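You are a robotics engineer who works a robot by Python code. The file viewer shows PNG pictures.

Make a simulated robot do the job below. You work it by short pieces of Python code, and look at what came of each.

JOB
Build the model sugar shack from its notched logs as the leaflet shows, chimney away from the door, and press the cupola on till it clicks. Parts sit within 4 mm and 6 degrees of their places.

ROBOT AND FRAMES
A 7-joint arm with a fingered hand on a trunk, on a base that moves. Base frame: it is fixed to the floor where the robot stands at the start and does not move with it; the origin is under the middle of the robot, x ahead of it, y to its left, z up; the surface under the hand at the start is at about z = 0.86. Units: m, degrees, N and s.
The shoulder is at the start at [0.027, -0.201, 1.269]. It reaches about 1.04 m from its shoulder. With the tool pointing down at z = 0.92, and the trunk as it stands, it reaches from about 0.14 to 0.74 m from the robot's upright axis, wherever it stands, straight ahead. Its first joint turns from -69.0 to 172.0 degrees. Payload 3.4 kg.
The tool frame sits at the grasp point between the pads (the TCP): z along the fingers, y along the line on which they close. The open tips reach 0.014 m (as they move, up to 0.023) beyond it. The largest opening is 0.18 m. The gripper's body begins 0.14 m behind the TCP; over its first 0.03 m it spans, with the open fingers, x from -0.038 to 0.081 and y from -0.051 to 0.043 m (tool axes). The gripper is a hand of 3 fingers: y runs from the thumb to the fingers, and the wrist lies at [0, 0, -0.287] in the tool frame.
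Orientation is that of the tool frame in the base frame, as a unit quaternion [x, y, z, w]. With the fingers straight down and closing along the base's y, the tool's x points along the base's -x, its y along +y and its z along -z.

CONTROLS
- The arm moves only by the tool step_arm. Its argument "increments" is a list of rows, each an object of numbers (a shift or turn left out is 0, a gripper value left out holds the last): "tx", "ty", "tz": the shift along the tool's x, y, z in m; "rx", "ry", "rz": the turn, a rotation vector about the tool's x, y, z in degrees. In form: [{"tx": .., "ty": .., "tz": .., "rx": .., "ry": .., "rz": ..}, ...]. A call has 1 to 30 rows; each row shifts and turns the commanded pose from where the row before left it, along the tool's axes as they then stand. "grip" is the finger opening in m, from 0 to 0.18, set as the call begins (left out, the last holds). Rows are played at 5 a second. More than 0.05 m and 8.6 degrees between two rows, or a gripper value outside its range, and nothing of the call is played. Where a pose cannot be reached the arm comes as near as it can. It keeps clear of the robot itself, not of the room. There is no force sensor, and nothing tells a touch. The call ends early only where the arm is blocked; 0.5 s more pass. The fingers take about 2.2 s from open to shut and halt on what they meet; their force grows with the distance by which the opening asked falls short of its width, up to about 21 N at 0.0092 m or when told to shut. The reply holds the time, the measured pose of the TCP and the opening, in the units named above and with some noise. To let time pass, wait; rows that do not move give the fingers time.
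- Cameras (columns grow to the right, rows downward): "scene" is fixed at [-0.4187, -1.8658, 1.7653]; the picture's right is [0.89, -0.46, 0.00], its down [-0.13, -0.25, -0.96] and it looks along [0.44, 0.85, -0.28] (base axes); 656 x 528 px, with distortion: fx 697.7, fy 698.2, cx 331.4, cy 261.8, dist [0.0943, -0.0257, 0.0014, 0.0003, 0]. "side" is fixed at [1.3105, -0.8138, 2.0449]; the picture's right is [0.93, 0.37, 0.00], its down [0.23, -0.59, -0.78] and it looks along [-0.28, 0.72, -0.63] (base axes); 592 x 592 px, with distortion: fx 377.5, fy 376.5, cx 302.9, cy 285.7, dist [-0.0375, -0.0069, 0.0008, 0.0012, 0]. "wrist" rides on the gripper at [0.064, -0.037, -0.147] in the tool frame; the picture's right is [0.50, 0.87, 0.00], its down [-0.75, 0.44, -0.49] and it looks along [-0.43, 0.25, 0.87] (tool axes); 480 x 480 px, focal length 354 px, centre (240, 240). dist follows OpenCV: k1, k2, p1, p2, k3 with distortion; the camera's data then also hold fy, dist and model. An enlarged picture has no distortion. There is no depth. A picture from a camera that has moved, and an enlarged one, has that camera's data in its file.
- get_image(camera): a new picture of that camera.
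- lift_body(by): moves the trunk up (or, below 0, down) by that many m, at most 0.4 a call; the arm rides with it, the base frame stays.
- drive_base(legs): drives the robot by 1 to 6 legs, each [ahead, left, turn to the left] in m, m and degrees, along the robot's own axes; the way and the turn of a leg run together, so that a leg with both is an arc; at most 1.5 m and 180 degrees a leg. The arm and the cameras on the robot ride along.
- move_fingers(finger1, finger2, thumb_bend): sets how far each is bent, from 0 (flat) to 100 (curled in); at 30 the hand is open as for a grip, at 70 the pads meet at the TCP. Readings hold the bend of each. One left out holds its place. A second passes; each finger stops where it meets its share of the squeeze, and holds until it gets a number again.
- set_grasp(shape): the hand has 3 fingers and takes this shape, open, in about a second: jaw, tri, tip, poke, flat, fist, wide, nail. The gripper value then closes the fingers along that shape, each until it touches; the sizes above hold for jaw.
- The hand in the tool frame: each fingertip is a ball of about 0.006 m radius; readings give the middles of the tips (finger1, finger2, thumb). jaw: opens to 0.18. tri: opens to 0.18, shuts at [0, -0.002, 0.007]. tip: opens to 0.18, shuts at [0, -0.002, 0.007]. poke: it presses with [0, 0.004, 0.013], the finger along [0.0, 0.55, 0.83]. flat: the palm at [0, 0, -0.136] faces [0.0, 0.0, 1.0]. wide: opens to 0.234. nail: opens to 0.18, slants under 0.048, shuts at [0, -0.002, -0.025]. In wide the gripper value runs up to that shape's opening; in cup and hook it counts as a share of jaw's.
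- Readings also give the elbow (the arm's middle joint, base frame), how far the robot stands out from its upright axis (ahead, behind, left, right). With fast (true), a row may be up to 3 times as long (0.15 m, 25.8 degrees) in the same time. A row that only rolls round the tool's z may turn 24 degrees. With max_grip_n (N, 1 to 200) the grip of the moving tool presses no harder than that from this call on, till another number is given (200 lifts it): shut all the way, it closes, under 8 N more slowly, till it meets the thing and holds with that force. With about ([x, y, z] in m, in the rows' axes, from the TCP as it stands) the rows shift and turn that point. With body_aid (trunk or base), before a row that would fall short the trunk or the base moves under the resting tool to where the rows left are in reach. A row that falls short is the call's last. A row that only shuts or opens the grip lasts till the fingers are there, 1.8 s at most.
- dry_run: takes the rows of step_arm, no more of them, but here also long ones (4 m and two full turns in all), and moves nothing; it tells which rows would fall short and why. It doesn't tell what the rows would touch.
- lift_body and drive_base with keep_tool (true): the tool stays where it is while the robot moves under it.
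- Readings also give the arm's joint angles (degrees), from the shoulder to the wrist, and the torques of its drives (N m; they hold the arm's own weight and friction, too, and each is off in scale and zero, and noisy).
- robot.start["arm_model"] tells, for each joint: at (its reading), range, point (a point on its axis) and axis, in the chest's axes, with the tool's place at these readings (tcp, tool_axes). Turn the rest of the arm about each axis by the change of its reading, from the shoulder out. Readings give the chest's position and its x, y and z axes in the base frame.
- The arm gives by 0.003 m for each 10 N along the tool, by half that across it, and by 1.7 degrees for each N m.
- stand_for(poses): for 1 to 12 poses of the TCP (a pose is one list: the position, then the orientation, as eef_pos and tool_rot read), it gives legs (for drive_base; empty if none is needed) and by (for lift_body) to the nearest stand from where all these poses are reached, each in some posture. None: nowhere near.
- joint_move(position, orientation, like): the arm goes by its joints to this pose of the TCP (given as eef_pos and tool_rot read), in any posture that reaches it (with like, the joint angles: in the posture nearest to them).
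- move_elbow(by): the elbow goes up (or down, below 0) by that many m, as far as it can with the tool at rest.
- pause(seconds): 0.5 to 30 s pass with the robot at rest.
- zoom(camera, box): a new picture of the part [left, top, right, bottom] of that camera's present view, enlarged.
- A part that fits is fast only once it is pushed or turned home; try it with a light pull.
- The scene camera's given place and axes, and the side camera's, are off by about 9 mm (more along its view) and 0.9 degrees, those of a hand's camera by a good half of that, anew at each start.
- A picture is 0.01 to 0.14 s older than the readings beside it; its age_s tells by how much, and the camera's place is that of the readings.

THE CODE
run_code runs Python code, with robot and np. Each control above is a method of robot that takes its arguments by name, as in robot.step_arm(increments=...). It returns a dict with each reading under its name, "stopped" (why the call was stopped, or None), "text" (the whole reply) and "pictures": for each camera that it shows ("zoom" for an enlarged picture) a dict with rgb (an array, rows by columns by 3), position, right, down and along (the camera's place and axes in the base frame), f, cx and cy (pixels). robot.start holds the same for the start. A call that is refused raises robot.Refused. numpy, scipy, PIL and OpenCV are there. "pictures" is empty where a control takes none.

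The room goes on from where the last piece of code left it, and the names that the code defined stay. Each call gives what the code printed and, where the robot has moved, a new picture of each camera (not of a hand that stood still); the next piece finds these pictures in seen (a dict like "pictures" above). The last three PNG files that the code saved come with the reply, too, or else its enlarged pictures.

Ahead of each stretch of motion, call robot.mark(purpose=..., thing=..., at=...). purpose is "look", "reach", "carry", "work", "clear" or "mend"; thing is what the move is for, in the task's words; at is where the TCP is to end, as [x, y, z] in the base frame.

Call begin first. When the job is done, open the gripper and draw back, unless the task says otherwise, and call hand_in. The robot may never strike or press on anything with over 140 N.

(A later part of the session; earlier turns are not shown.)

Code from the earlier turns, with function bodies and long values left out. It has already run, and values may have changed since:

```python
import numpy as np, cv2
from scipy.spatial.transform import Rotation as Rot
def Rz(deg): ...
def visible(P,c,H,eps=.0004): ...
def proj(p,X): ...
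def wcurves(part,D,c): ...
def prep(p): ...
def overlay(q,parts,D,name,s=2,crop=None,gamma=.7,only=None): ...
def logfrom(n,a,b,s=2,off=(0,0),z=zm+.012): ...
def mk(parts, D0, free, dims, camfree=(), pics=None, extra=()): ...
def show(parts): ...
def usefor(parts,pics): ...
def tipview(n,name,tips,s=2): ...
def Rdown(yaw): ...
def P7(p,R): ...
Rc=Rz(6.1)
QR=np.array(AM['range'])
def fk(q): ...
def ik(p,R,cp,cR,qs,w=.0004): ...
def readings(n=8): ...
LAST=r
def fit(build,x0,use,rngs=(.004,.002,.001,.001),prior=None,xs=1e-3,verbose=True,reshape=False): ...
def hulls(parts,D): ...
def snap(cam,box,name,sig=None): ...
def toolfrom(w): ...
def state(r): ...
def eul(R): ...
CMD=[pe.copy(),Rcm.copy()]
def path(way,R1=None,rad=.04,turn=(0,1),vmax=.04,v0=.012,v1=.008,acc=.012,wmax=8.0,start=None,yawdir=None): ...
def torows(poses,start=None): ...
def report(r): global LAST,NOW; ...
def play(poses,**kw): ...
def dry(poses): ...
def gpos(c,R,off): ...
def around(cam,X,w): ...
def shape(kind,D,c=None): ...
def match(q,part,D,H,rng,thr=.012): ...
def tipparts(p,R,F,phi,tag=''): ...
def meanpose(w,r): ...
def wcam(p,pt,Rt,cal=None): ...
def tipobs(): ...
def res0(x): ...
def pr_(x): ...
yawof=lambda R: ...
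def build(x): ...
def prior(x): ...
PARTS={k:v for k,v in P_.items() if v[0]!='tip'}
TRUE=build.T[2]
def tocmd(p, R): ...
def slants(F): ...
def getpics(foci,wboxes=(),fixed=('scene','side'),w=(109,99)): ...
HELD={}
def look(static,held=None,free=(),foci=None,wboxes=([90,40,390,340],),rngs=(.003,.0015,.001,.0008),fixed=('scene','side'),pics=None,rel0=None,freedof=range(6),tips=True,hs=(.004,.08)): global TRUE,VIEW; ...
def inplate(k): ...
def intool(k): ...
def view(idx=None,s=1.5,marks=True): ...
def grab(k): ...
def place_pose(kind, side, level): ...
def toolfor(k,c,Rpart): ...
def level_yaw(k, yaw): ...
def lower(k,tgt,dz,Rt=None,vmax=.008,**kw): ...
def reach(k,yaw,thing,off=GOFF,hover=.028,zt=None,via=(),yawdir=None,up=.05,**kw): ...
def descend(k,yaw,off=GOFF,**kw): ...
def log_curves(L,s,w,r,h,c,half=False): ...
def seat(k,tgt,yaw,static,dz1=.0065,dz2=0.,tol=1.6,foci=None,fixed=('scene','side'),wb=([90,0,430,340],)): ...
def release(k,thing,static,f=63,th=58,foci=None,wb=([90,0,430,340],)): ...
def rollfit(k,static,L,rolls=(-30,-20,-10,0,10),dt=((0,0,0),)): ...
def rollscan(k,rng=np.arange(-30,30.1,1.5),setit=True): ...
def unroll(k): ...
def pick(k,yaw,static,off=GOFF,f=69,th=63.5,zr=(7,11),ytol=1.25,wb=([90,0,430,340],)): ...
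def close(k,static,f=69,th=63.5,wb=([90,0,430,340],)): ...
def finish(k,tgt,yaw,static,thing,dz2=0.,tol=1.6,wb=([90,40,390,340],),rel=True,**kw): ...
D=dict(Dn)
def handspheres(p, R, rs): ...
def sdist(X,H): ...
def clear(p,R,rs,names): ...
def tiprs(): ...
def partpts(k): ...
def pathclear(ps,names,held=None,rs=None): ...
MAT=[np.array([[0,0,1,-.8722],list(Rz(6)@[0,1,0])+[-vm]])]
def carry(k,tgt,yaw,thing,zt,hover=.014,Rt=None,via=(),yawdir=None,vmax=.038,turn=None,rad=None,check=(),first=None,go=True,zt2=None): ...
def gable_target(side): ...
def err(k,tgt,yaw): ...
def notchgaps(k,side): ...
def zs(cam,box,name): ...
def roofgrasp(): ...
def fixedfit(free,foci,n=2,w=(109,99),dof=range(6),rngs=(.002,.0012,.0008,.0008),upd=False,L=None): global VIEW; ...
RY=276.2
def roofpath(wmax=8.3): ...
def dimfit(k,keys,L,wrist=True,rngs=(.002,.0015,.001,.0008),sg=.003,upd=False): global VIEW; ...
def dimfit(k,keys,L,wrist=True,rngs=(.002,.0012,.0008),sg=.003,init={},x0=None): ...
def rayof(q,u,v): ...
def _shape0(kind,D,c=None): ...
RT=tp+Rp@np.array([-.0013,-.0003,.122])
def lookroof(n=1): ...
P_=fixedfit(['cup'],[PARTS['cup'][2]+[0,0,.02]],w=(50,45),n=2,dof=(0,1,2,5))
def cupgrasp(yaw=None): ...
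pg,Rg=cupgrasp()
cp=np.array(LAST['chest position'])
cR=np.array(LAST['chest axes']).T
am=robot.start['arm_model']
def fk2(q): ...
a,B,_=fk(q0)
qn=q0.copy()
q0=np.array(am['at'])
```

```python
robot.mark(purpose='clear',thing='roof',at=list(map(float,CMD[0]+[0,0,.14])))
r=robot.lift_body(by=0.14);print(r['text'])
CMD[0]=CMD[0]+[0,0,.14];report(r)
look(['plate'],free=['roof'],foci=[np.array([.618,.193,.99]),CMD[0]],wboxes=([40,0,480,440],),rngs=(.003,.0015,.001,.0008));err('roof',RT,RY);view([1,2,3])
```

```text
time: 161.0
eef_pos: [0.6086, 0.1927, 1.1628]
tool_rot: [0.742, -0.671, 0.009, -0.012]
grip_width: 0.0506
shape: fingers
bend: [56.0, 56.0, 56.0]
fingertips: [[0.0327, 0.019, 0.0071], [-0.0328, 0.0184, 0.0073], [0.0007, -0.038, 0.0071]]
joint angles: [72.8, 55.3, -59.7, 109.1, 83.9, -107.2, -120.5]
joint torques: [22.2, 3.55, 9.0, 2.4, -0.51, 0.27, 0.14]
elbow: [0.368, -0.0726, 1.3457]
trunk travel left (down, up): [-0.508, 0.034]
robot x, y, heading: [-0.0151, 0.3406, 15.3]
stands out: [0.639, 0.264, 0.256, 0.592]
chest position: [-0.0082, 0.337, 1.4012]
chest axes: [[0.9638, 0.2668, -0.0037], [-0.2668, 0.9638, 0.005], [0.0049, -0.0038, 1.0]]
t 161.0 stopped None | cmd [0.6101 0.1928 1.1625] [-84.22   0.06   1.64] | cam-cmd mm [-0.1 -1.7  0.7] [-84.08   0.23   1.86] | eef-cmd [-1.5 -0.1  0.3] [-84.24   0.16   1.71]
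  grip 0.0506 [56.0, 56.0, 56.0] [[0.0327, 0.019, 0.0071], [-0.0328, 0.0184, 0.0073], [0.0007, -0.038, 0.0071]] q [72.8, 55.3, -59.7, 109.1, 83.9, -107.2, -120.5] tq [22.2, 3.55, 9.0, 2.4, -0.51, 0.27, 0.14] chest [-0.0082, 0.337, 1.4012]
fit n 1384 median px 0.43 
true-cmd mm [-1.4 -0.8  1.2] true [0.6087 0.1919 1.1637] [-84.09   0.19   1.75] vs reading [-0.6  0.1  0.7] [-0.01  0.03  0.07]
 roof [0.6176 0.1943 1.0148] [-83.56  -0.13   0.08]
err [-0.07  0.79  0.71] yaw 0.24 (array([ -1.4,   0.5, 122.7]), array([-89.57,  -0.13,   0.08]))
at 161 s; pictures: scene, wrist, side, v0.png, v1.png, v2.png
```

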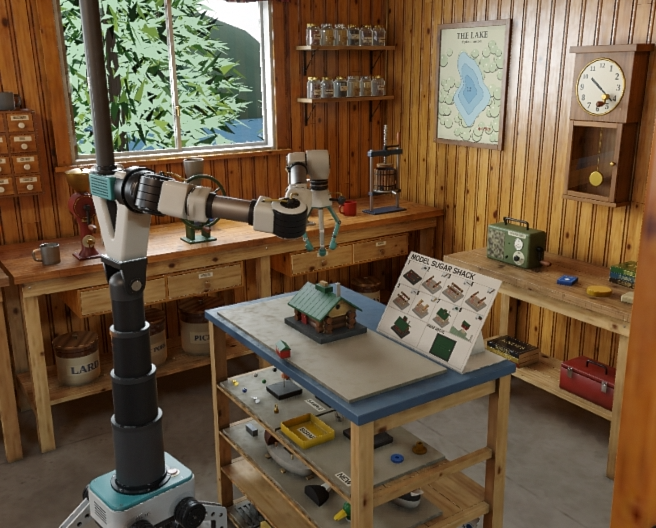

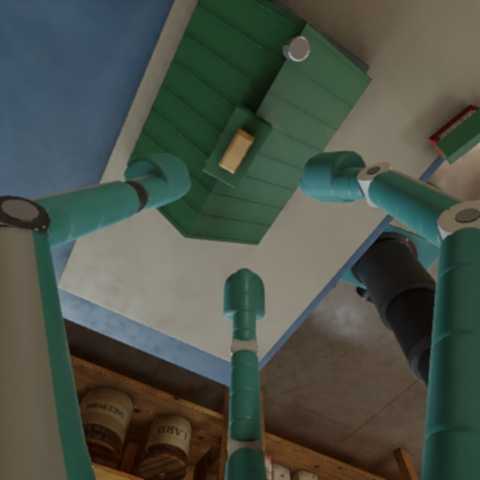

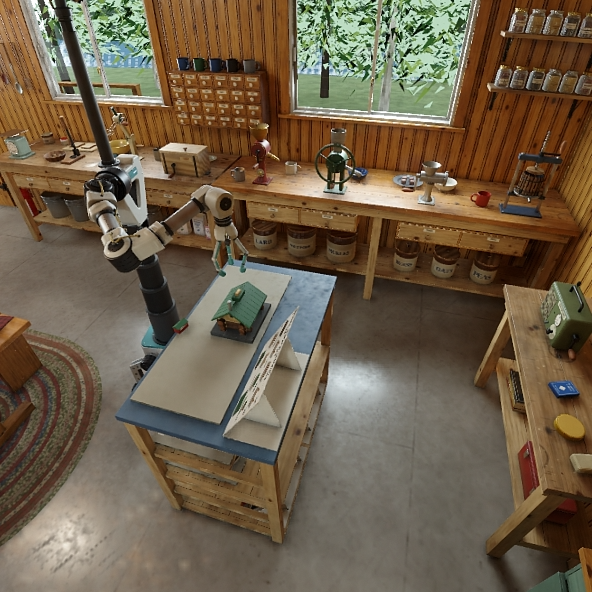

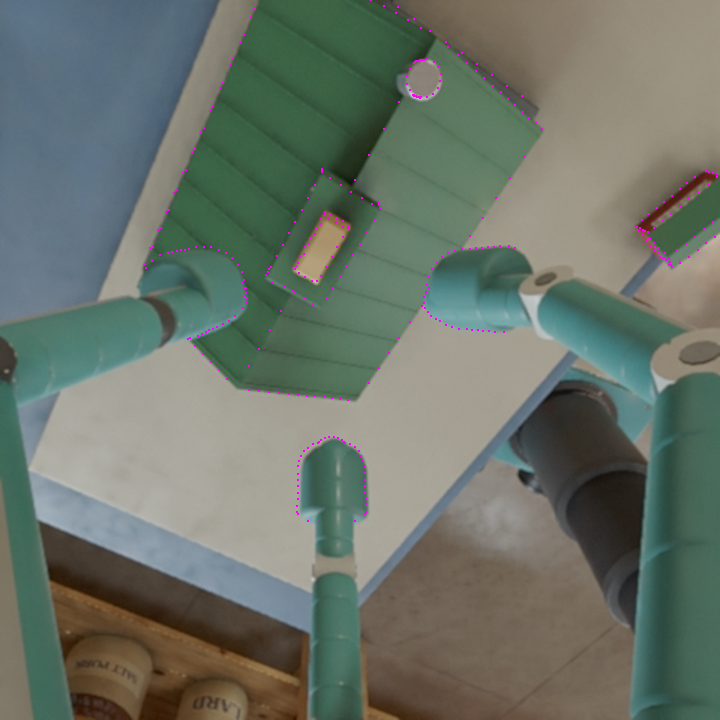

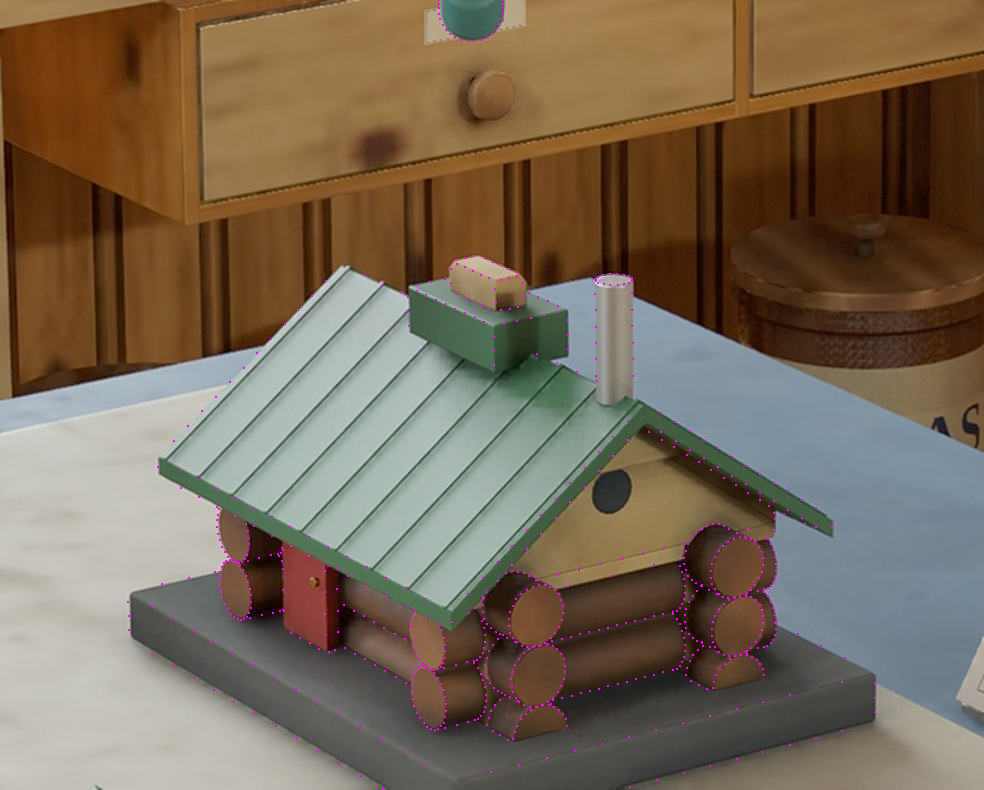

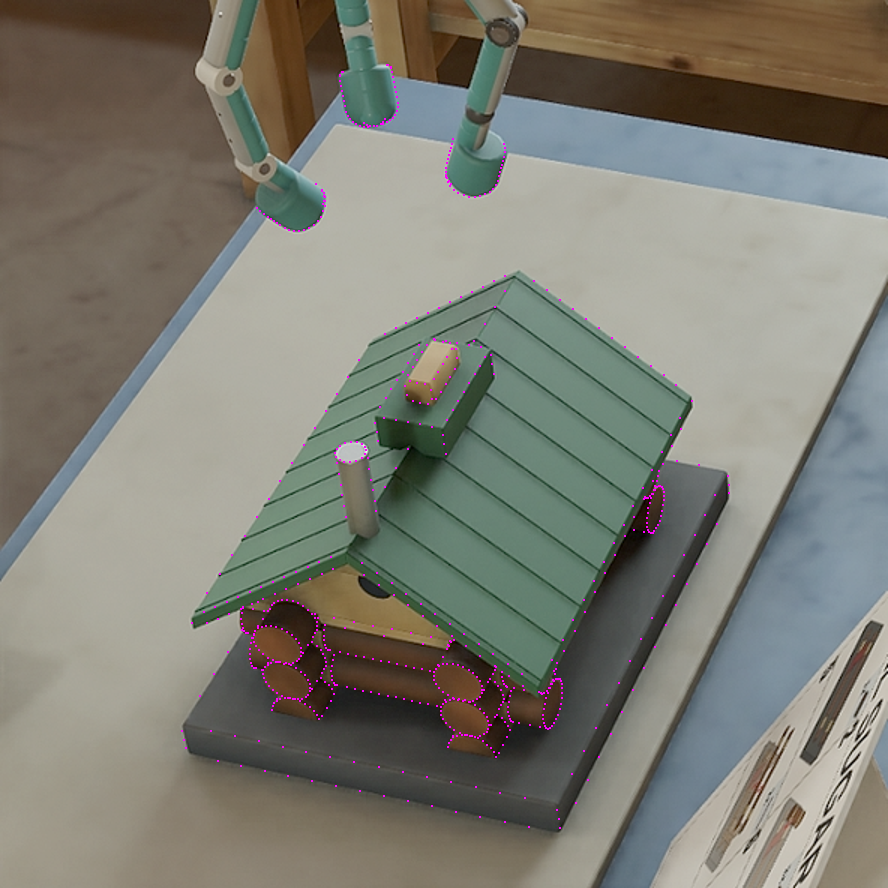

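```python
for zo in(.017,.018,.019,.021):
    pg_=gpos(PARTS['cup'][2],Rg,[0,-.0095,zo]);X,r_,cu,fi=handspheres(pg_,Rg,np.array([.023,.023,.030]));H=hulls({'cup':PARTS['cup']},D)
    d=(sdist(X,[H[1]])-r_)*1000;d0=(sdist(X,[H[0]])-r_)*1000
    print(zo,'eave',[round(float(d[~cu&(fi==i)].min()),1) for i in range(3)],'body',[round(float(d0[~cu&(fi==i)].min()),1) for i in range(3)],clear(pg_,Rg,np.array([.023,.023,.030]),['mat']))
pg,Rg=cupgrasp();pc_,Rc_=tocmd(pg+[0,0,.032],Rg)
ps=path([np.r_[pc_[:2]+[.012,.008],.985],pc_],Rc_,rad=.05,turn=[.01,.03],v0=.008,v1=.007)
cp=np.array(LAST['chest position']);cR=np.array(LAST['chest axes']).T;qn=np.array(LAST['joint angles'])
for p,R in ps:
    qn,e1,_=ik(p,R,cp,cR,qn);print(p.round(4),eul(R).round(1),qn.round(),round(e1*1000,1))
pathclear(ps,['roof','cup','plate'],rs=np.array([.043]*3));dry(ps)
```

```text
0.017 eave [-3.4, -3.4, -3.3] body [-1.2, -1.2, -1.7] {'mat': (3.7, -2.4)}
0.018 eave [-2.6, -2.6, -3.1] body [-1.2, -1.2, -1.7] {'mat': (4.7, -1.4)}
0.019 eave [-3.5, -3.5, -2.7] body [-1.2, -1.2, -1.7] {'mat': (5.7, -0.4)}
0.021 eave [-3.2, -3.2, -3.4] body [-1.2, -1.2, -1.7] {'mat': (7.7, 1.6)}
[0.6009 0.187  1.1548] [-84.3   0.1   1.6] [  95.   60.  -90.  110.   92.  -92. -120.] 0.0
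[0.5844 0.1766 1.1408] [-85.    0.1   1.5] [  96.   63.  -93.  114.   92.  -90. -119.] 0.0
[0.5608 0.1616 1.1207] [-86.2   0.1   1.4] [  94.   67.  -94.  118.   90.  -88. -117.] 0.0
[0.5348 0.1453 1.0986] [-88.    0.1   1.2] [  92.   71.  -95.  123.   88.  -87. -114.] 0.0
[0.5089 0.1289 1.0766] [-89.9   0.    0.9] [  87.   75.  -93.  128.   85.  -85. -112.] 0.0
[0.483  0.1126 1.0546] [-92.    0.    0.7] [  80.   79.  -90.  131.   81.  -84. -110.] 0.0
[0.457  0.0962 1.0325] [-94.   -0.    0.4] [  74.   83.  -88.  135.   78.  -81. -108.] 0.0
[0.4312 0.0799 1.0104] [-95.8  -0.1   0.2] [  68.   87.  -88.  137.   74.  -78. -106.] 0.0
[0.4092 0.0659 0.9833] [-97.3  -0.1   0. ] [  64.   89.  -91.  139.   69.  -73. -105.] 0.0
[0.3963 0.0577 0.9543] [-98.3  -0.1  -0.1] [  61.   90.  -94.  138.   64.  -69. -103.] 0.0
[0.3912 0.0543 0.9331] [-98.3  -0.1  -0.1] [  59.   89.  -95.  137.   61.  -66. -102.] 0.0
[0.3891 0.0529 0.9219] [-98.3  -0.1  -0.1] [  57.   89.  -96.  136.   59.  -65. -102.] 0.0
clearance mm (links, cups, held): {'roof': [38.0, 32.3], 'cup': [11.8, 8.6], 'plate': [78.3, 73.7]}
12 rows; dry: every row is in reach
fingertips at the last pose, as now bent (base frame): [[0.365, 0.021, 0.916], [0.375, 0.087, 0.916], [0.426, 0.046, 0.916]]
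at 161 s; pictures: scene, wrist, side
```

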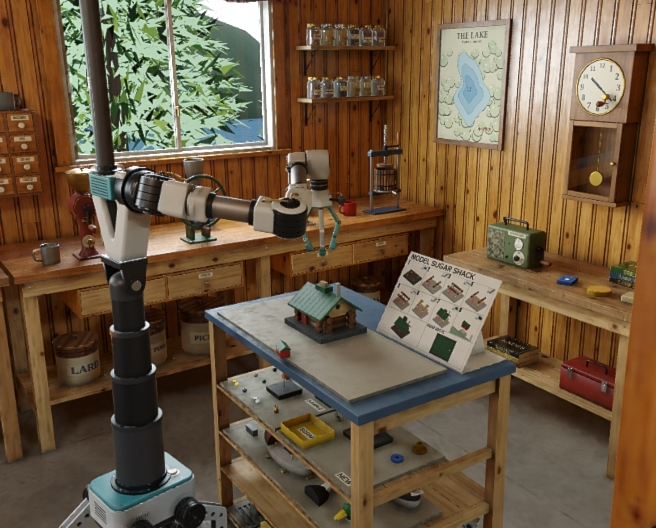

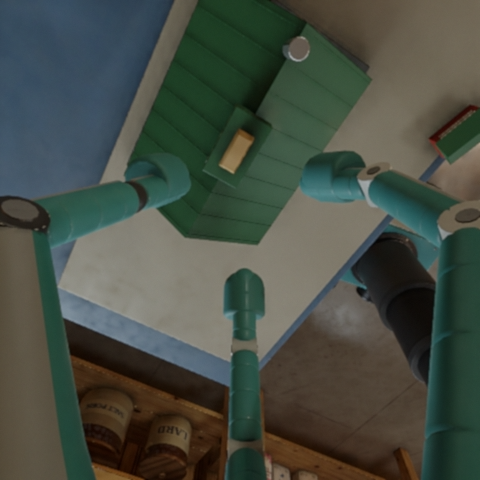

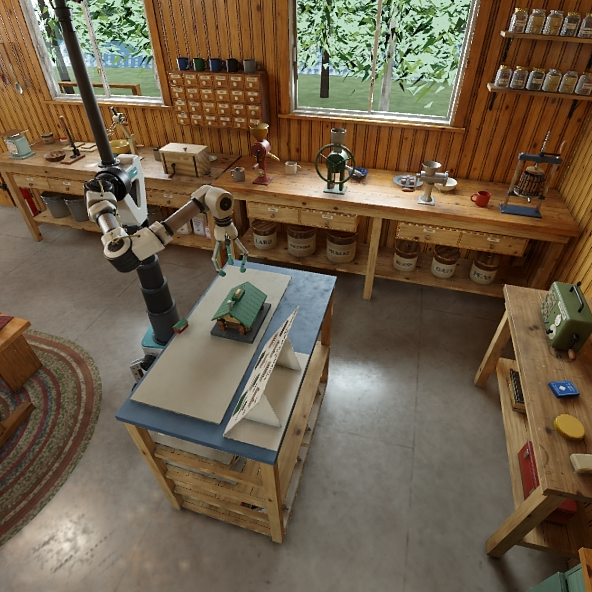

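```python
COFF=np.array([0,-.0095,.0185])
pathclear(ps,['roof','cup','plate'])
robot.mark(purpose='reach',thing='cupola',at=list(map(float,pg)))
r=play(ps)
look([],free=['cup'],freedof=(0,1,2,5),foci=[CMD[0]-[0,0,.01]],wboxes=([90,40,400,350],),rngs=(.004,.0025,.0015,.001,.0008))
print(intool('cup'));view([1,2,3])
```

```text
clearance mm (links, cups, held): {'roof': [40.4, 33.2], 'cup': [11.8, 7.5], 'plate': [80.1, 76.9]}
t 163.9 stopped None | cmd [0.3891 0.0529 0.9219] [-98.33  -0.13  -0.12] | cam-cmd mm [ 0.6 -2.3  0.1] [-97.94   0.07  -0.11] | eef-cmd [-0.9 -2.2  0.3] [-98.11   0.     0.  ]
  grip 0.0506 [56.0, 56.0, 56.0] [[0.0327, 0.019, 0.0071], [-0.0328, 0.0184, 0.0073], [0.0007, -0.038, 0.0071]] q [38.8, 88.9, -77.6, 136.8, 58.8, -65.6, -101.7] tq [7.96, 13.63, 6.23, 4.22, -0.62, 0.4, 0.26] chest [-0.0093, 0.3355, 1.4013]
fit n 477 median px 0.41 
true-cmd mm [-1.5 -2.   0.3] true [0.3876 0.0509 0.9222] [-97.98   0.03  -0.08] vs reading [-1.3  0.2  0.1] [0.   0.02 0.05]
 cup [0.397  0.0509 0.8722] [81.81  0.    0.  ]
[-1.3 -9.4 50. ]
at 164 s; pictures: scene, wrist, side, v0.png, v1.png, v2.png
```

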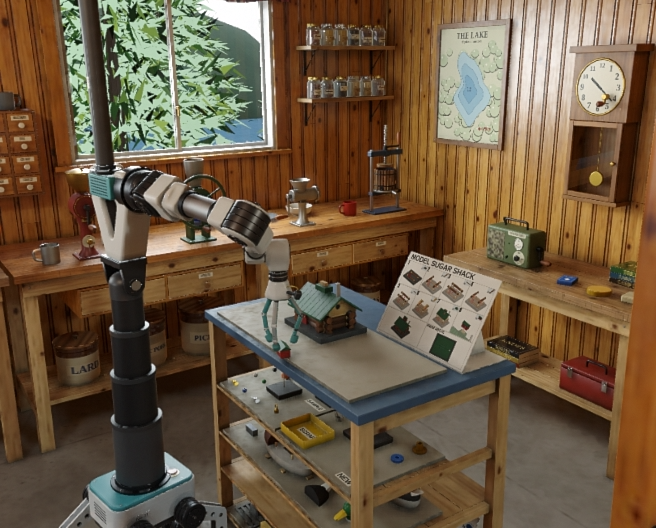

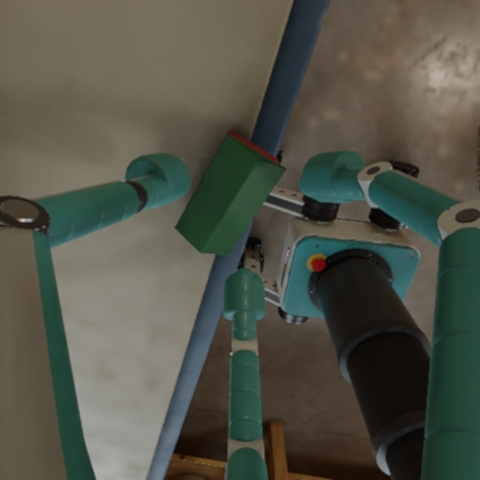

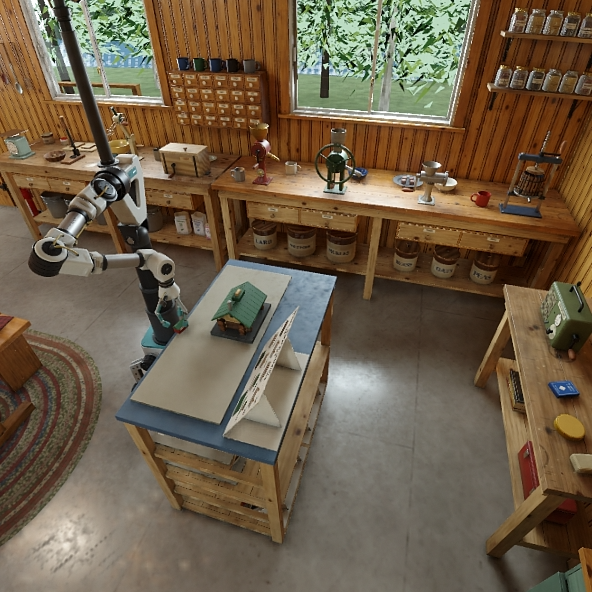

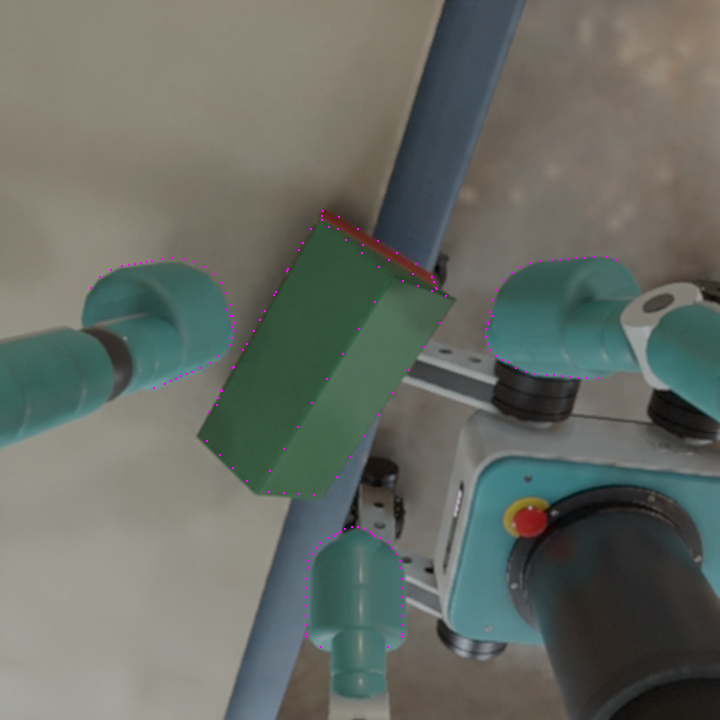

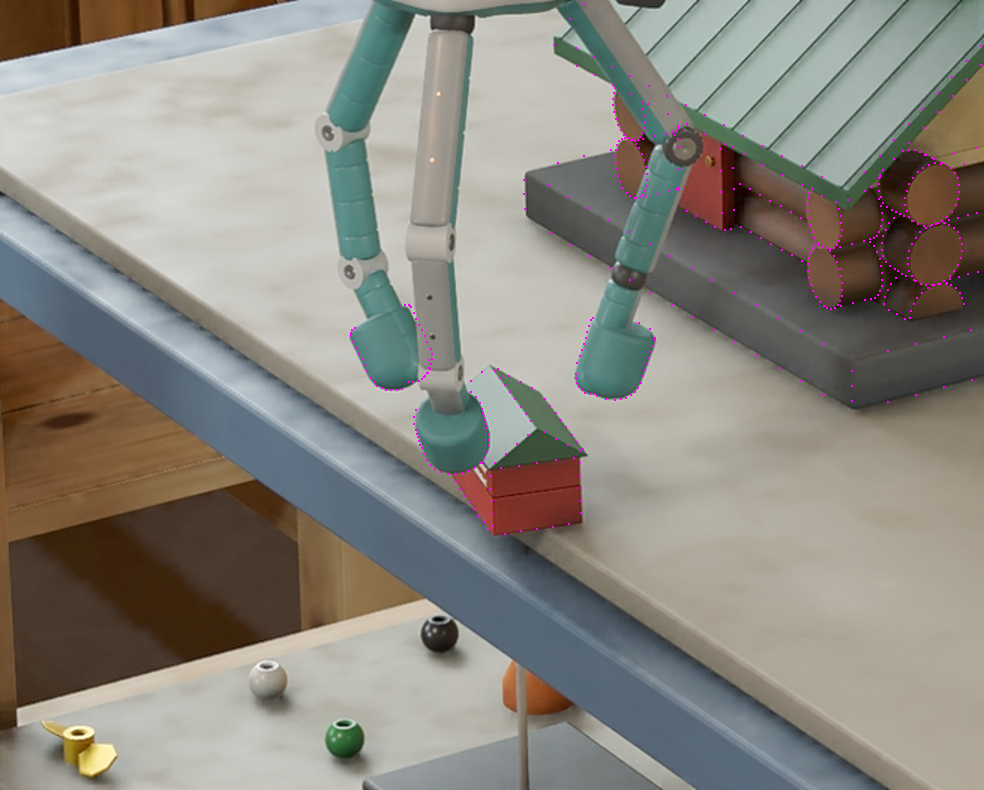

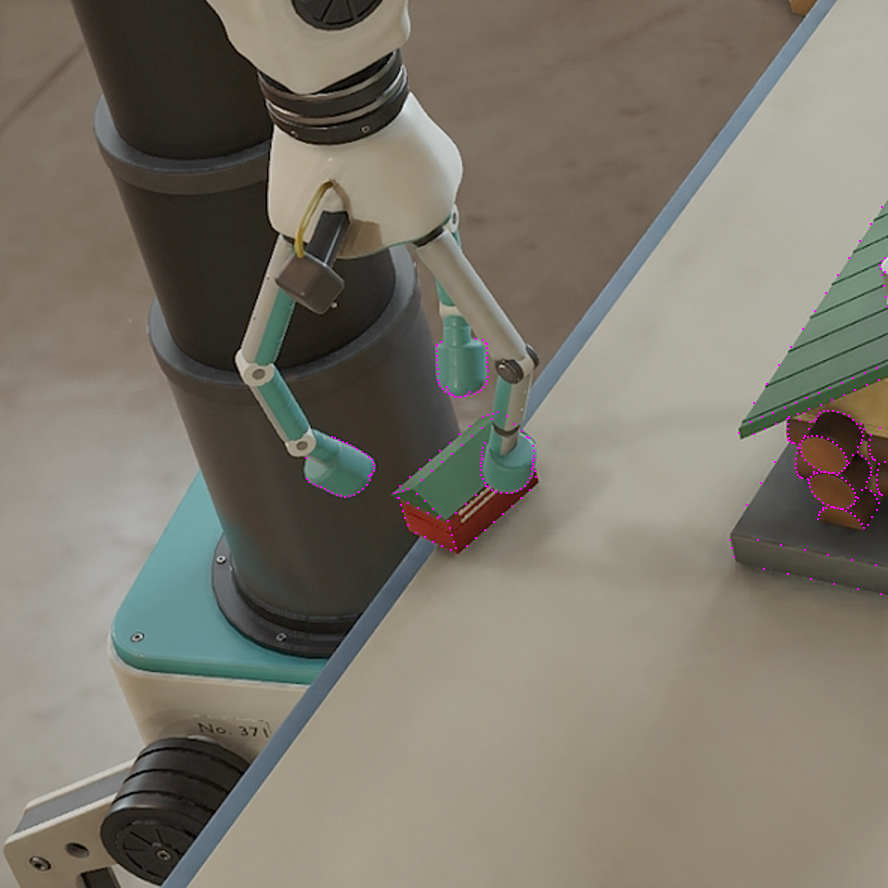

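```python
P_,Cm,L=VIEW;q=Cm['1'];_,Rk,tk=PARTS['cup']
E=[]
for u,v in[(441,3),(376,233),(289,502),(225,717)]:
    d=rayof(q,u/1.5,v/1.5);X=q['position']+d*(.870-q['position'][2])/d[2];E.append(X);print(X.round(4),(Rc.T@X).round(4),(Rk.T@(X-tk)*1000).round(1))
print('cup u,v',(Rc.T@tk).round(4))
for u,v in[(524,3),(441,255),(360,485),(279,717)]:
    d=rayof(q,u/1.5,v/1.5);X=q['position']+d*(.86-q['position'][2])/d[2];print('table',(Rc.T@X).round(4))
```

```text
[ 0.4009 -0.03    0.87  ] [ 0.3955 -0.0725  0.87  ] [-79.5 -15.4  -2.2]
[0.3942 0.0222 0.87  ] [ 0.3944 -0.0198  0.87  ] [-28.8  -1.4  -2.2]
[0.3868 0.1057 0.87  ] [0.3958 0.064  0.87  ] [52.8 17.9 -2.2]
[0.3766 0.198  0.87  ] [0.3955 0.1568 0.87  ] [142.7  41.1  -2.2]
cup u,v [0.4002 0.0084 0.8722]
table [ 0.3758 -0.0783  0.86  ]
table [ 0.3748 -0.0169  0.86  ]
table [0.3751 0.058  0.86  ]
table [0.3754 0.1618 0.86  ]
at 164 s; pictures: none, as the robot has not moved
```

```python
pg,Rg=cupgrasp();pc_,Rc_=tocmd(pg,Rg)
mid=np.r_[pc_[:2],CMD[0][2]-.008]
r=play(path([mid,pc_],Rc_,rad=.004,turn=(0,.4),v0=.005,v1=.004,acc=.004,vmax=.012))
look([],free=['cup'],freedof=(0,1,2,5),foci=[CMD[0]],wboxes=([90,40,400,350],),rngs=(.003,.0015,.001,.0008))
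print(intool('cup'));view([1,2])
```

```text
t 165.0 stopped None | cmd [0.3891 0.0542 0.8904] [-98.54  -0.16  -0.04] | cam-cmd mm [ 2.1 -1.7  1.1] [-98.4   -0.01  -0.13] | eef-cmd [ 1.9 -1.9  1.4] [-98.6   -0.09  -0.07]
  grip 0.0506 [56.0, 56.0, 56.0] [[0.0327, 0.019, 0.0071], [-0.0328, 0.0184, 0.0073], [0.0007, -0.038, 0.0071]] q [36.6, 86.0, -79.2, 133.5, 55.3, -63.4, -100.4] tq [8.48, 13.32, 6.6, 5.01, -0.64, 0.39, 0.29] chest [-0.0092, 0.3355, 1.4013]
fit n 446 median px 0.43 
true-cmd mm [ 0.2 -1.7  1.1] true [0.3893 0.0526 0.8915] [-98.47  -0.05  -0.13] vs reading [-1.8  0.1 -0.1] [-0.    0.02  0.03]
 cup [0.3971 0.0509 0.8721] [81.56  0.    0.  ]
[ 0.5 -8.  19.4]
at 165 s; pictures: scene, wrist, side, v0.png, v1.png
```

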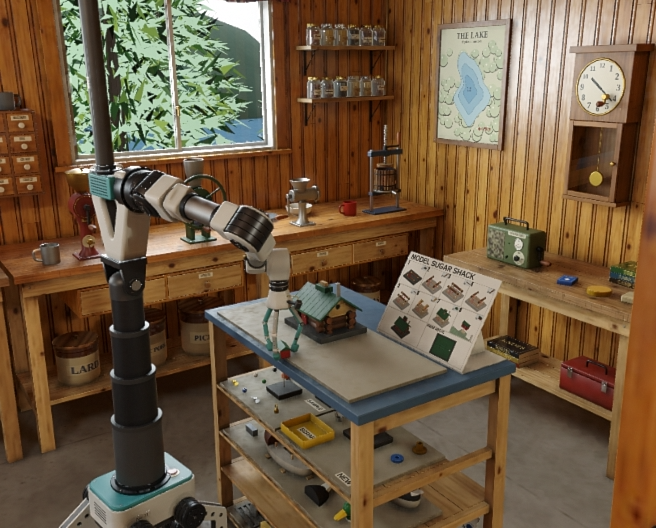

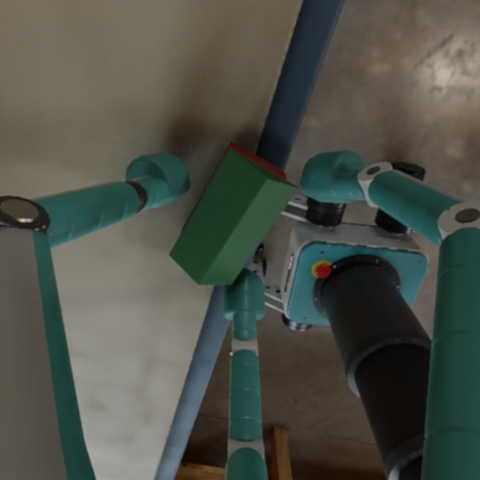

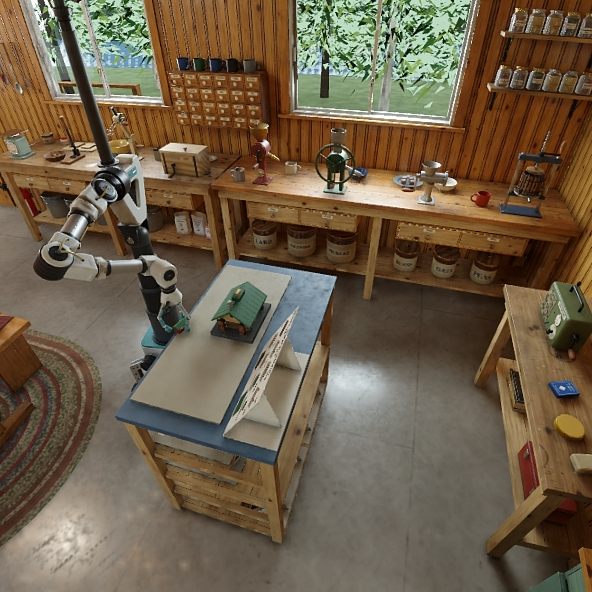

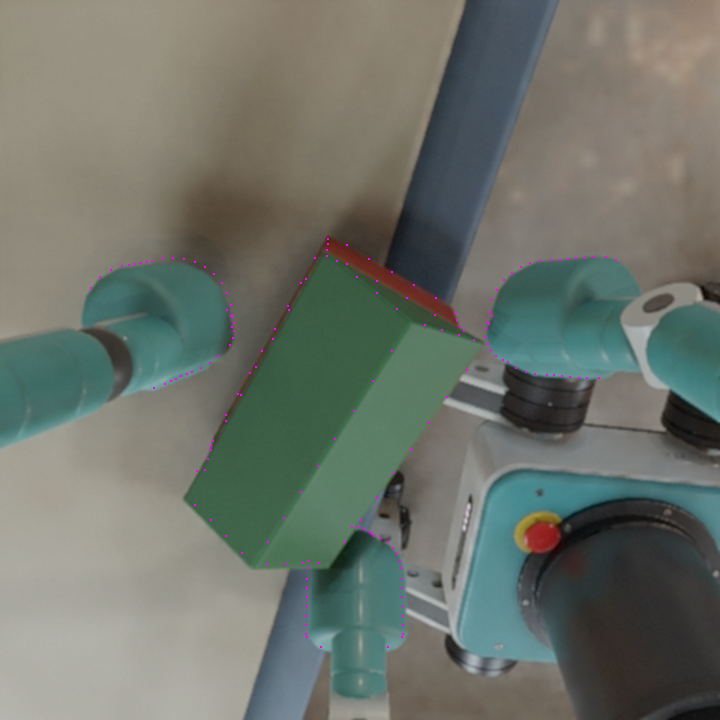

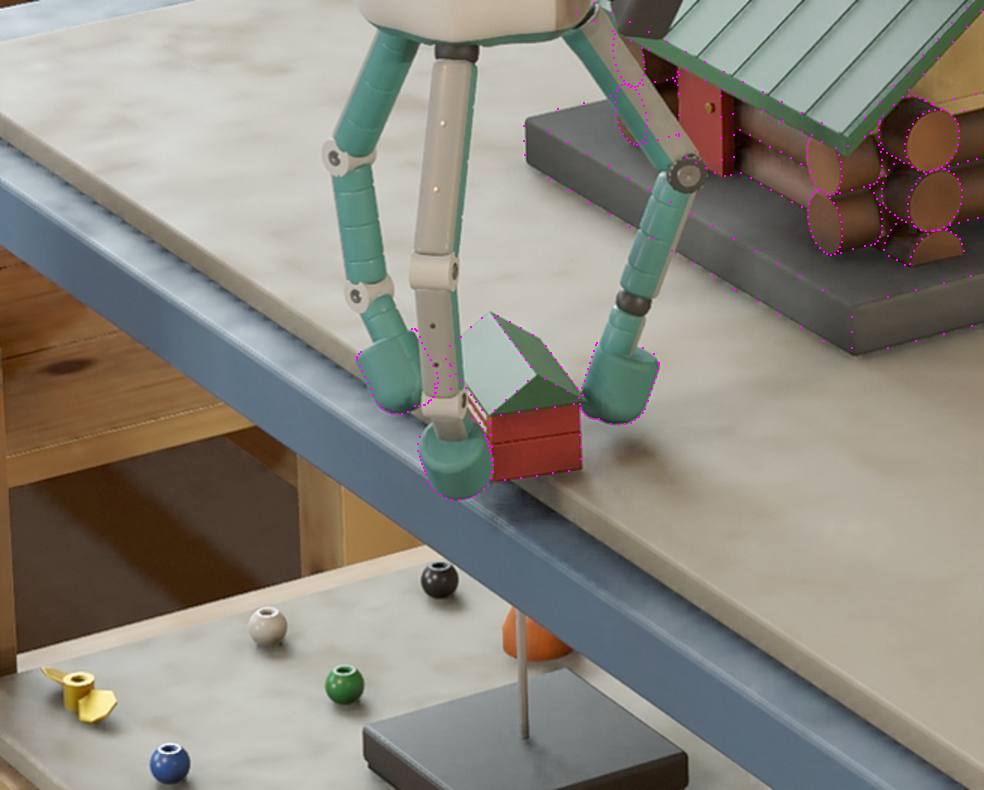

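```python
r=robot.move_fingers(finger1=61.3,finger2=61.3);report(r)
close('cup',[],f=63,th=63,wb=([90,40,400,350],))
print(intool('cup'));view([1,2,3])
```

```text
t 165.9 stopped None | cmd [0.3891 0.0542 0.8904] [-98.54  -0.16  -0.04] | cam-cmd mm [ 1.8 -1.5  1.2] [-98.38   0.01  -0.12] | eef-cmd [ 1.6 -1.8  1.4] [-98.6   -0.09  -0.07]
  grip 0.0413 [61.0, 61.0, 56.0] [[0.0238, 0.0133, 0.0073], [-0.0233, 0.0137, 0.0071], [0.0007, -0.038, 0.0071]] q [36.5, 86.0, -79.2, 133.5, 55.2, -63.4, -100.3] tq [8.75, 13.54, 6.69, 5.02, -0.55, 0.25, 0.18] chest [-0.0092, 0.3356, 1.4013]
t 167.7 stopped None | cmd [0.3891 0.0542 0.8904] [-98.54  -0.16  -0.04] | cam-cmd mm [ 2.1 -1.3  1.3] [-98.38  -0.    -0.06] | eef-cmd [ 1.8 -1.5  1.5] [-98.6   -0.09  -0.07]
  grip 0.0291 [63.0, 63.0, 62.0] [[0.0192, 0.0132, 0.007], [-0.019, 0.0118, 0.0078], [0.0, -0.0271, 0.0091]] q [36.5, 86.0, -79.2, 133.5, 55.2, -63.4, -100.3] tq [8.92, 12.05, 6.05, 5.03, -0.48, 0.47, 0.23] chest [-0.0096, 0.3357, 1.4013]
fit n 347 median px 0.42 
true-cmd mm [ 0.3 -1.5  2. ] true [0.3893 0.0527 0.8924] [-98.46  -0.04  -0.06] vs reading [-1.7 -0.1  0.6] [ 0.   -0.01  0.03]
 held cup in tool [ 0.3 -7.6 20.2] cup [0.3968 0.0513 0.8722] [81.16 -0.19 -0.79]
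[ 0.3 -7.6 20.2]
at 168 s; pictures: scene, wrist, side, v0.png, v1.png, v2.png
```

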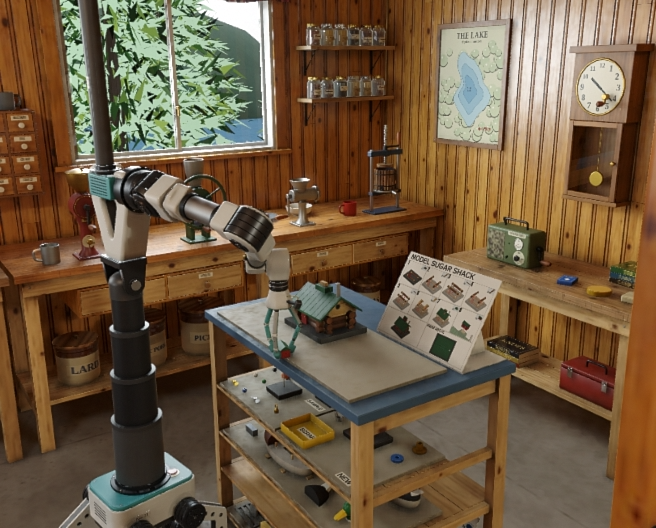

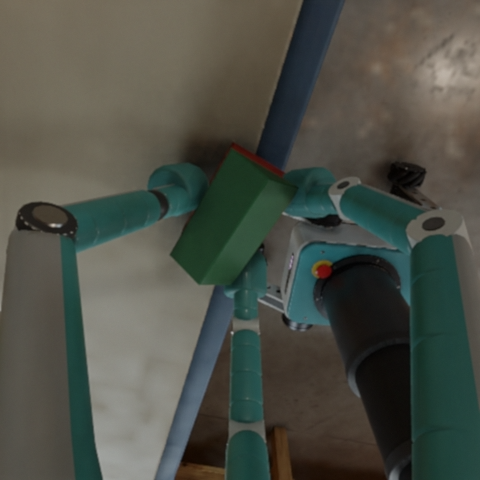

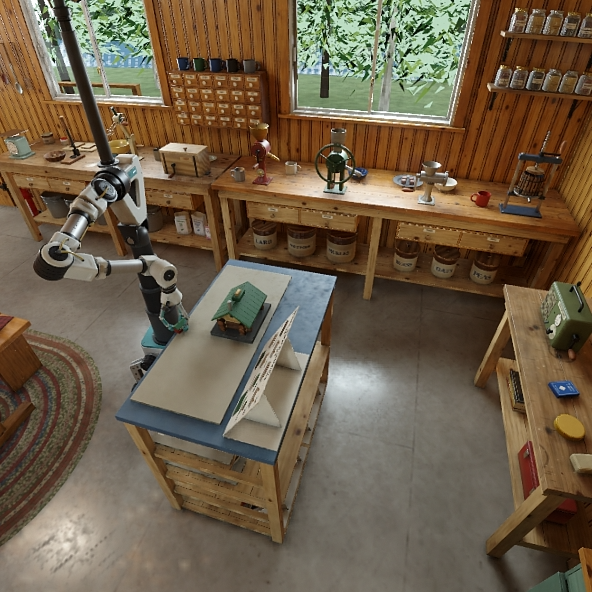

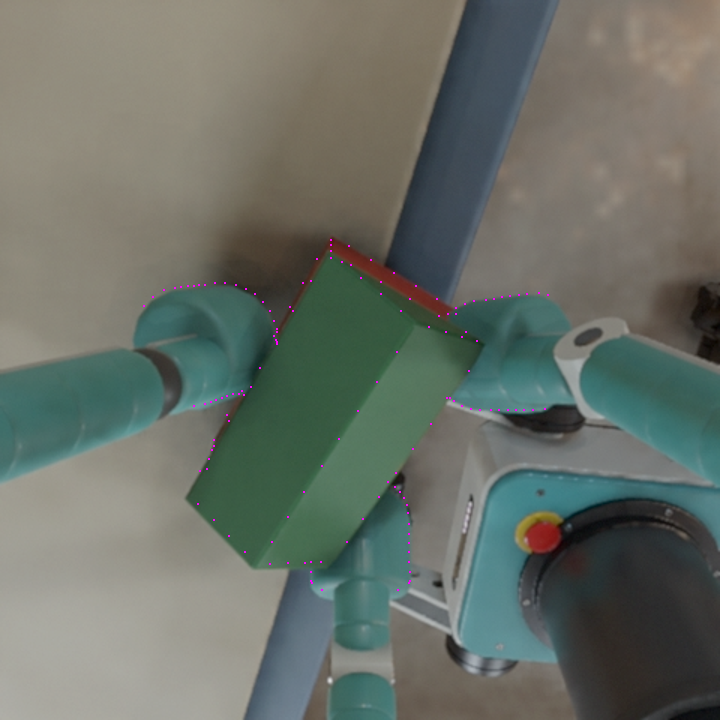

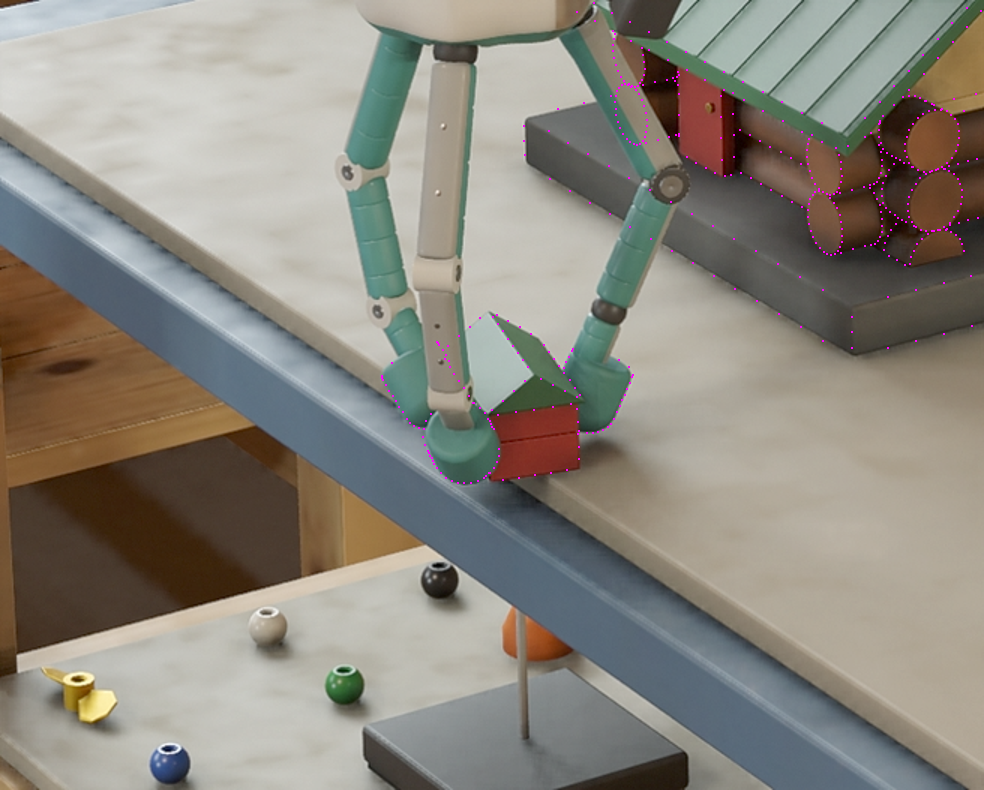

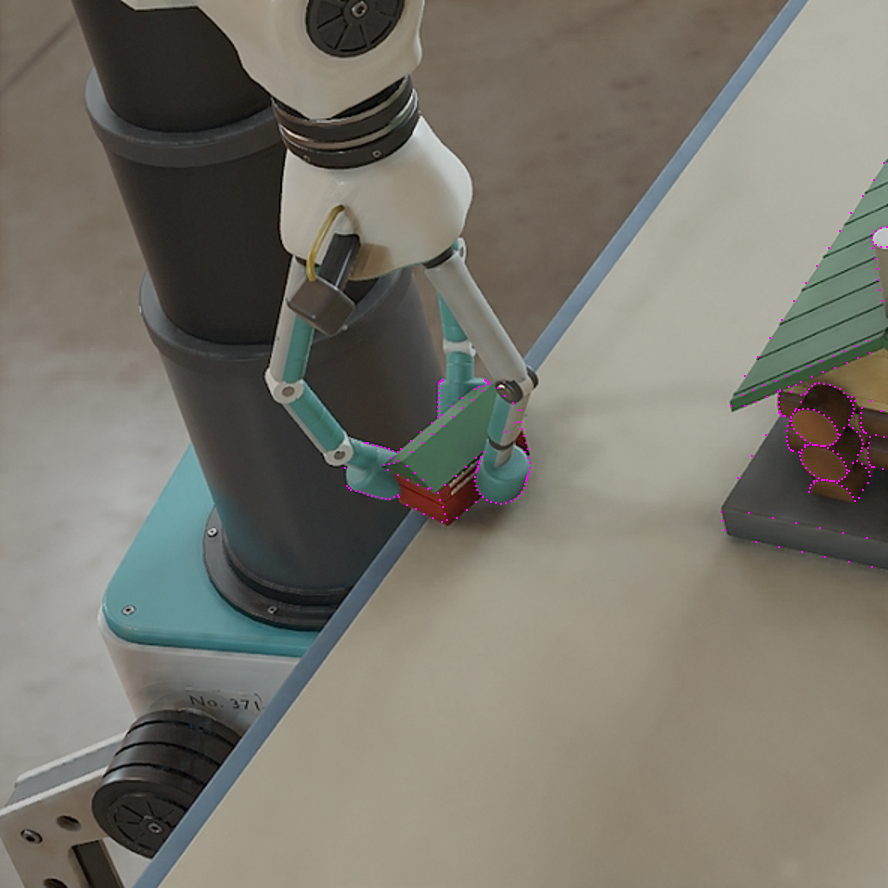

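```python
_,Rr,tr=PARTS['roof']
CT=tr+np.array([0,0,D['bh']]);CY=yawof(Rr)+180;print(CT,CY)
pt,Rtt=toolfor('cup',CT,Rz(CY));pc_,Rc_=tocmd(pt+[0,0,.021],Rtt);print(pt,eul(Rtt),pc_)
ps=path([CMD[0]+[0.004,0.002,.05],np.r_[pc_[:2]-[.075,.045],1.092],np.r_[pc_[:2],1.097],pc_],Rc_,rad=[.035,.06,.022],turn=[.04,.04],v0=.005,v1=.005,acc=.008,vmax=.034)
qn=np.array(LAST['joint angles'])
for p,R in ps:
    qn,e1,_=ik(p,R,cp,cR,qn);print(p.round(4),eul(R).round(1),qn.round(),round(e1*1000,1))
pathclear(ps,['roof','plate'],held='cup');t=dry(ps)
assert 'every row is in reach' in t
robot.mark(purpose='carry',thing='cupola',at=list(map(float,pt)))
r=play(ps)
def lookcup(n=2,free=()):
    old=HELD['cup']
    look([] if free else ['roof'],held='cup',free=free,foci=[CMD[0]-[0,0,.03]]*n,wboxes=([90,40,400,350],[40,0,480,440]),rngs=(.003,.0015,.001,.0008))
    _,Rr,tr=PARTS['roof'];_,Rk,tk=PARTS['cup']
    print('rel change',((HELD['cup'][1]-old[1])*1000).round(1),np.degrees(Rot.from_matrix(old[0].T@HELD['cup'][0]).as_rotvec()).round(2))
    print('cup on roof (u,v,z) mm',(Rz(180+yawof(Rr)-90).T@(tk-tr-Rr@[0,0,D['bh']])*1000).round(2),'ypr',Rot.from_matrix((Rr@Rz(180)).T@Rk).as_euler('ZYX',degrees=True).round(2))
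lookcup();view([1,3,4])
```

```text
[0.6176 0.1943 1.0279] 96.44181004982417
[0.6103 0.1938 1.0482] [-83.1734  -0.2264  -0.849 ] [0.6101 0.1953 1.0672]
[0.3898 0.0546 0.8992] [-98.5  -0.2  -0. ] [  36.   86.  -77.  134.   56.  -64. -101.] 0.0
[0.3915 0.0555 0.9151] [-98.5  -0.2  -0. ] [  36.   87.  -75.  135.   59.  -65. -102.] 0.0
[0.3977 0.0594 0.9372] [-98.3  -0.2  -0.1] [  36.   88.  -71.  136.   62.  -68. -103.] 0.0
[0.4128 0.0693 0.9613] [-97.2  -0.2  -0.1] [  36.   87.  -65.  137.   66.  -73. -104.] 0.0
[0.4329 0.0826 0.9829] [-95.7  -0.2  -0.2] [  33.   83.  -55.  135.   70.  -79. -107.] 0.0
[0.453  0.0959 1.0044] [-93.8  -0.2  -0.3] [  25.   77.  -40.  133.   72.  -88. -110.] 0.0
[0.4732 0.1093 1.0259] [-91.8  -0.3  -0.4] [  39.   76.  -50.  131.   75.  -90. -112.] 0.0
[0.4933 0.1226 1.0474] [-89.8  -0.3  -0.5] [  57.   75.  -65.  128.   80.  -90. -113.] 0.0
[0.5142 0.1363 1.0679] [-87.8  -0.3  -0.6] [  72.   72.  -77.  125.   83.  -90. -114.] 0.0
[0.5377 0.1513 1.0841] [-85.9  -0.3  -0.7] [  81.   69.  -84.  121.   86.  -90. -117.] 0.0
[0.5639 0.1676 1.0934] [-84.4  -0.3  -0.8] [  85.   64.  -88.  115.   88.  -90. -119.] 0.0
[0.5892 0.1827 1.0956] [-83.4  -0.3  -0.8] [  87.   60.  -89.  110.   88.  -90. -121.] 0.0
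[0.6067 0.1932 1.0894] [-83.3  -0.3  -0.8] [  86.   57.  -89.  106.   88.  -89. -123.] 0.0
[0.6101 0.1953 1.0751] [-83.3  -0.3  -0.8] [  85.   57.  -89.  105.   87.  -88. -123.] 0.0
[0.6101 0.1953 1.0672] [-83.3  -0.3  -0.8] [  84.   57.  -90.  105.   86.  -87. -123.] 0.0
clearance mm (links, cups, held): {'roof': [15.5, 9.9, 9.6], 'plate': [72.3, 68.1, 65.3]}
15 rows; dry: every row is in reach
fingertips at the last pose, as now bent (base frame): [[0.598, 0.174, 1.062], [0.595, 0.212, 1.06], [0.636, 0.198, 1.059]]
t 171.7 stopped None | cmd [0.6101 0.1953 1.0672] [-83.25  -0.35  -0.83] | cam-cmd mm [ 0.7 -0.8  1.8] [-83.03  -0.35  -0.64] | eef-cmd [-0.7 -1.6  0.7] [-83.19  -0.29  -0.5 ]
  grip 0.0293 [63.0, 63.0, 62.0] [[0.0189, 0.0129, 0.0065], [-0.019, 0.0118, 0.0078], [0.0, -0.0271, 0.0091]] q [66.2, 54.6, -65.2, 106.3, 78.3, -99.2, -123.4] tq [22.18, 5.64, 9.47, 3.24, -0.5, 0.17, 0.22] chest [-0.0075, 0.337, 1.4009]
fit n 958 median px 0.43 
true-cmd mm [-0.4 -1.6  1.5] true [0.6096 0.1937 1.0687] [-83.1   -0.31  -0.63] vs reading [-0.5 -0.4  0.3] [0.01 0.06 0.01]
 held cup in tool [ 0.2 -7.9 19.9] cup [0.6173 0.1943 1.0488] [96.18  0.38  0.7 ]
rel change [-0.1 -0.3 -0.3] [ 0.92  0.3  -0.33]
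cup on roof (u,v,z) mm [-0.31 -0.02 20.86] ypr [-0.26  0.25  0.79]
at 172 s; pictures: scene, wrist, side, v0.png, v1.png, v2.png
```

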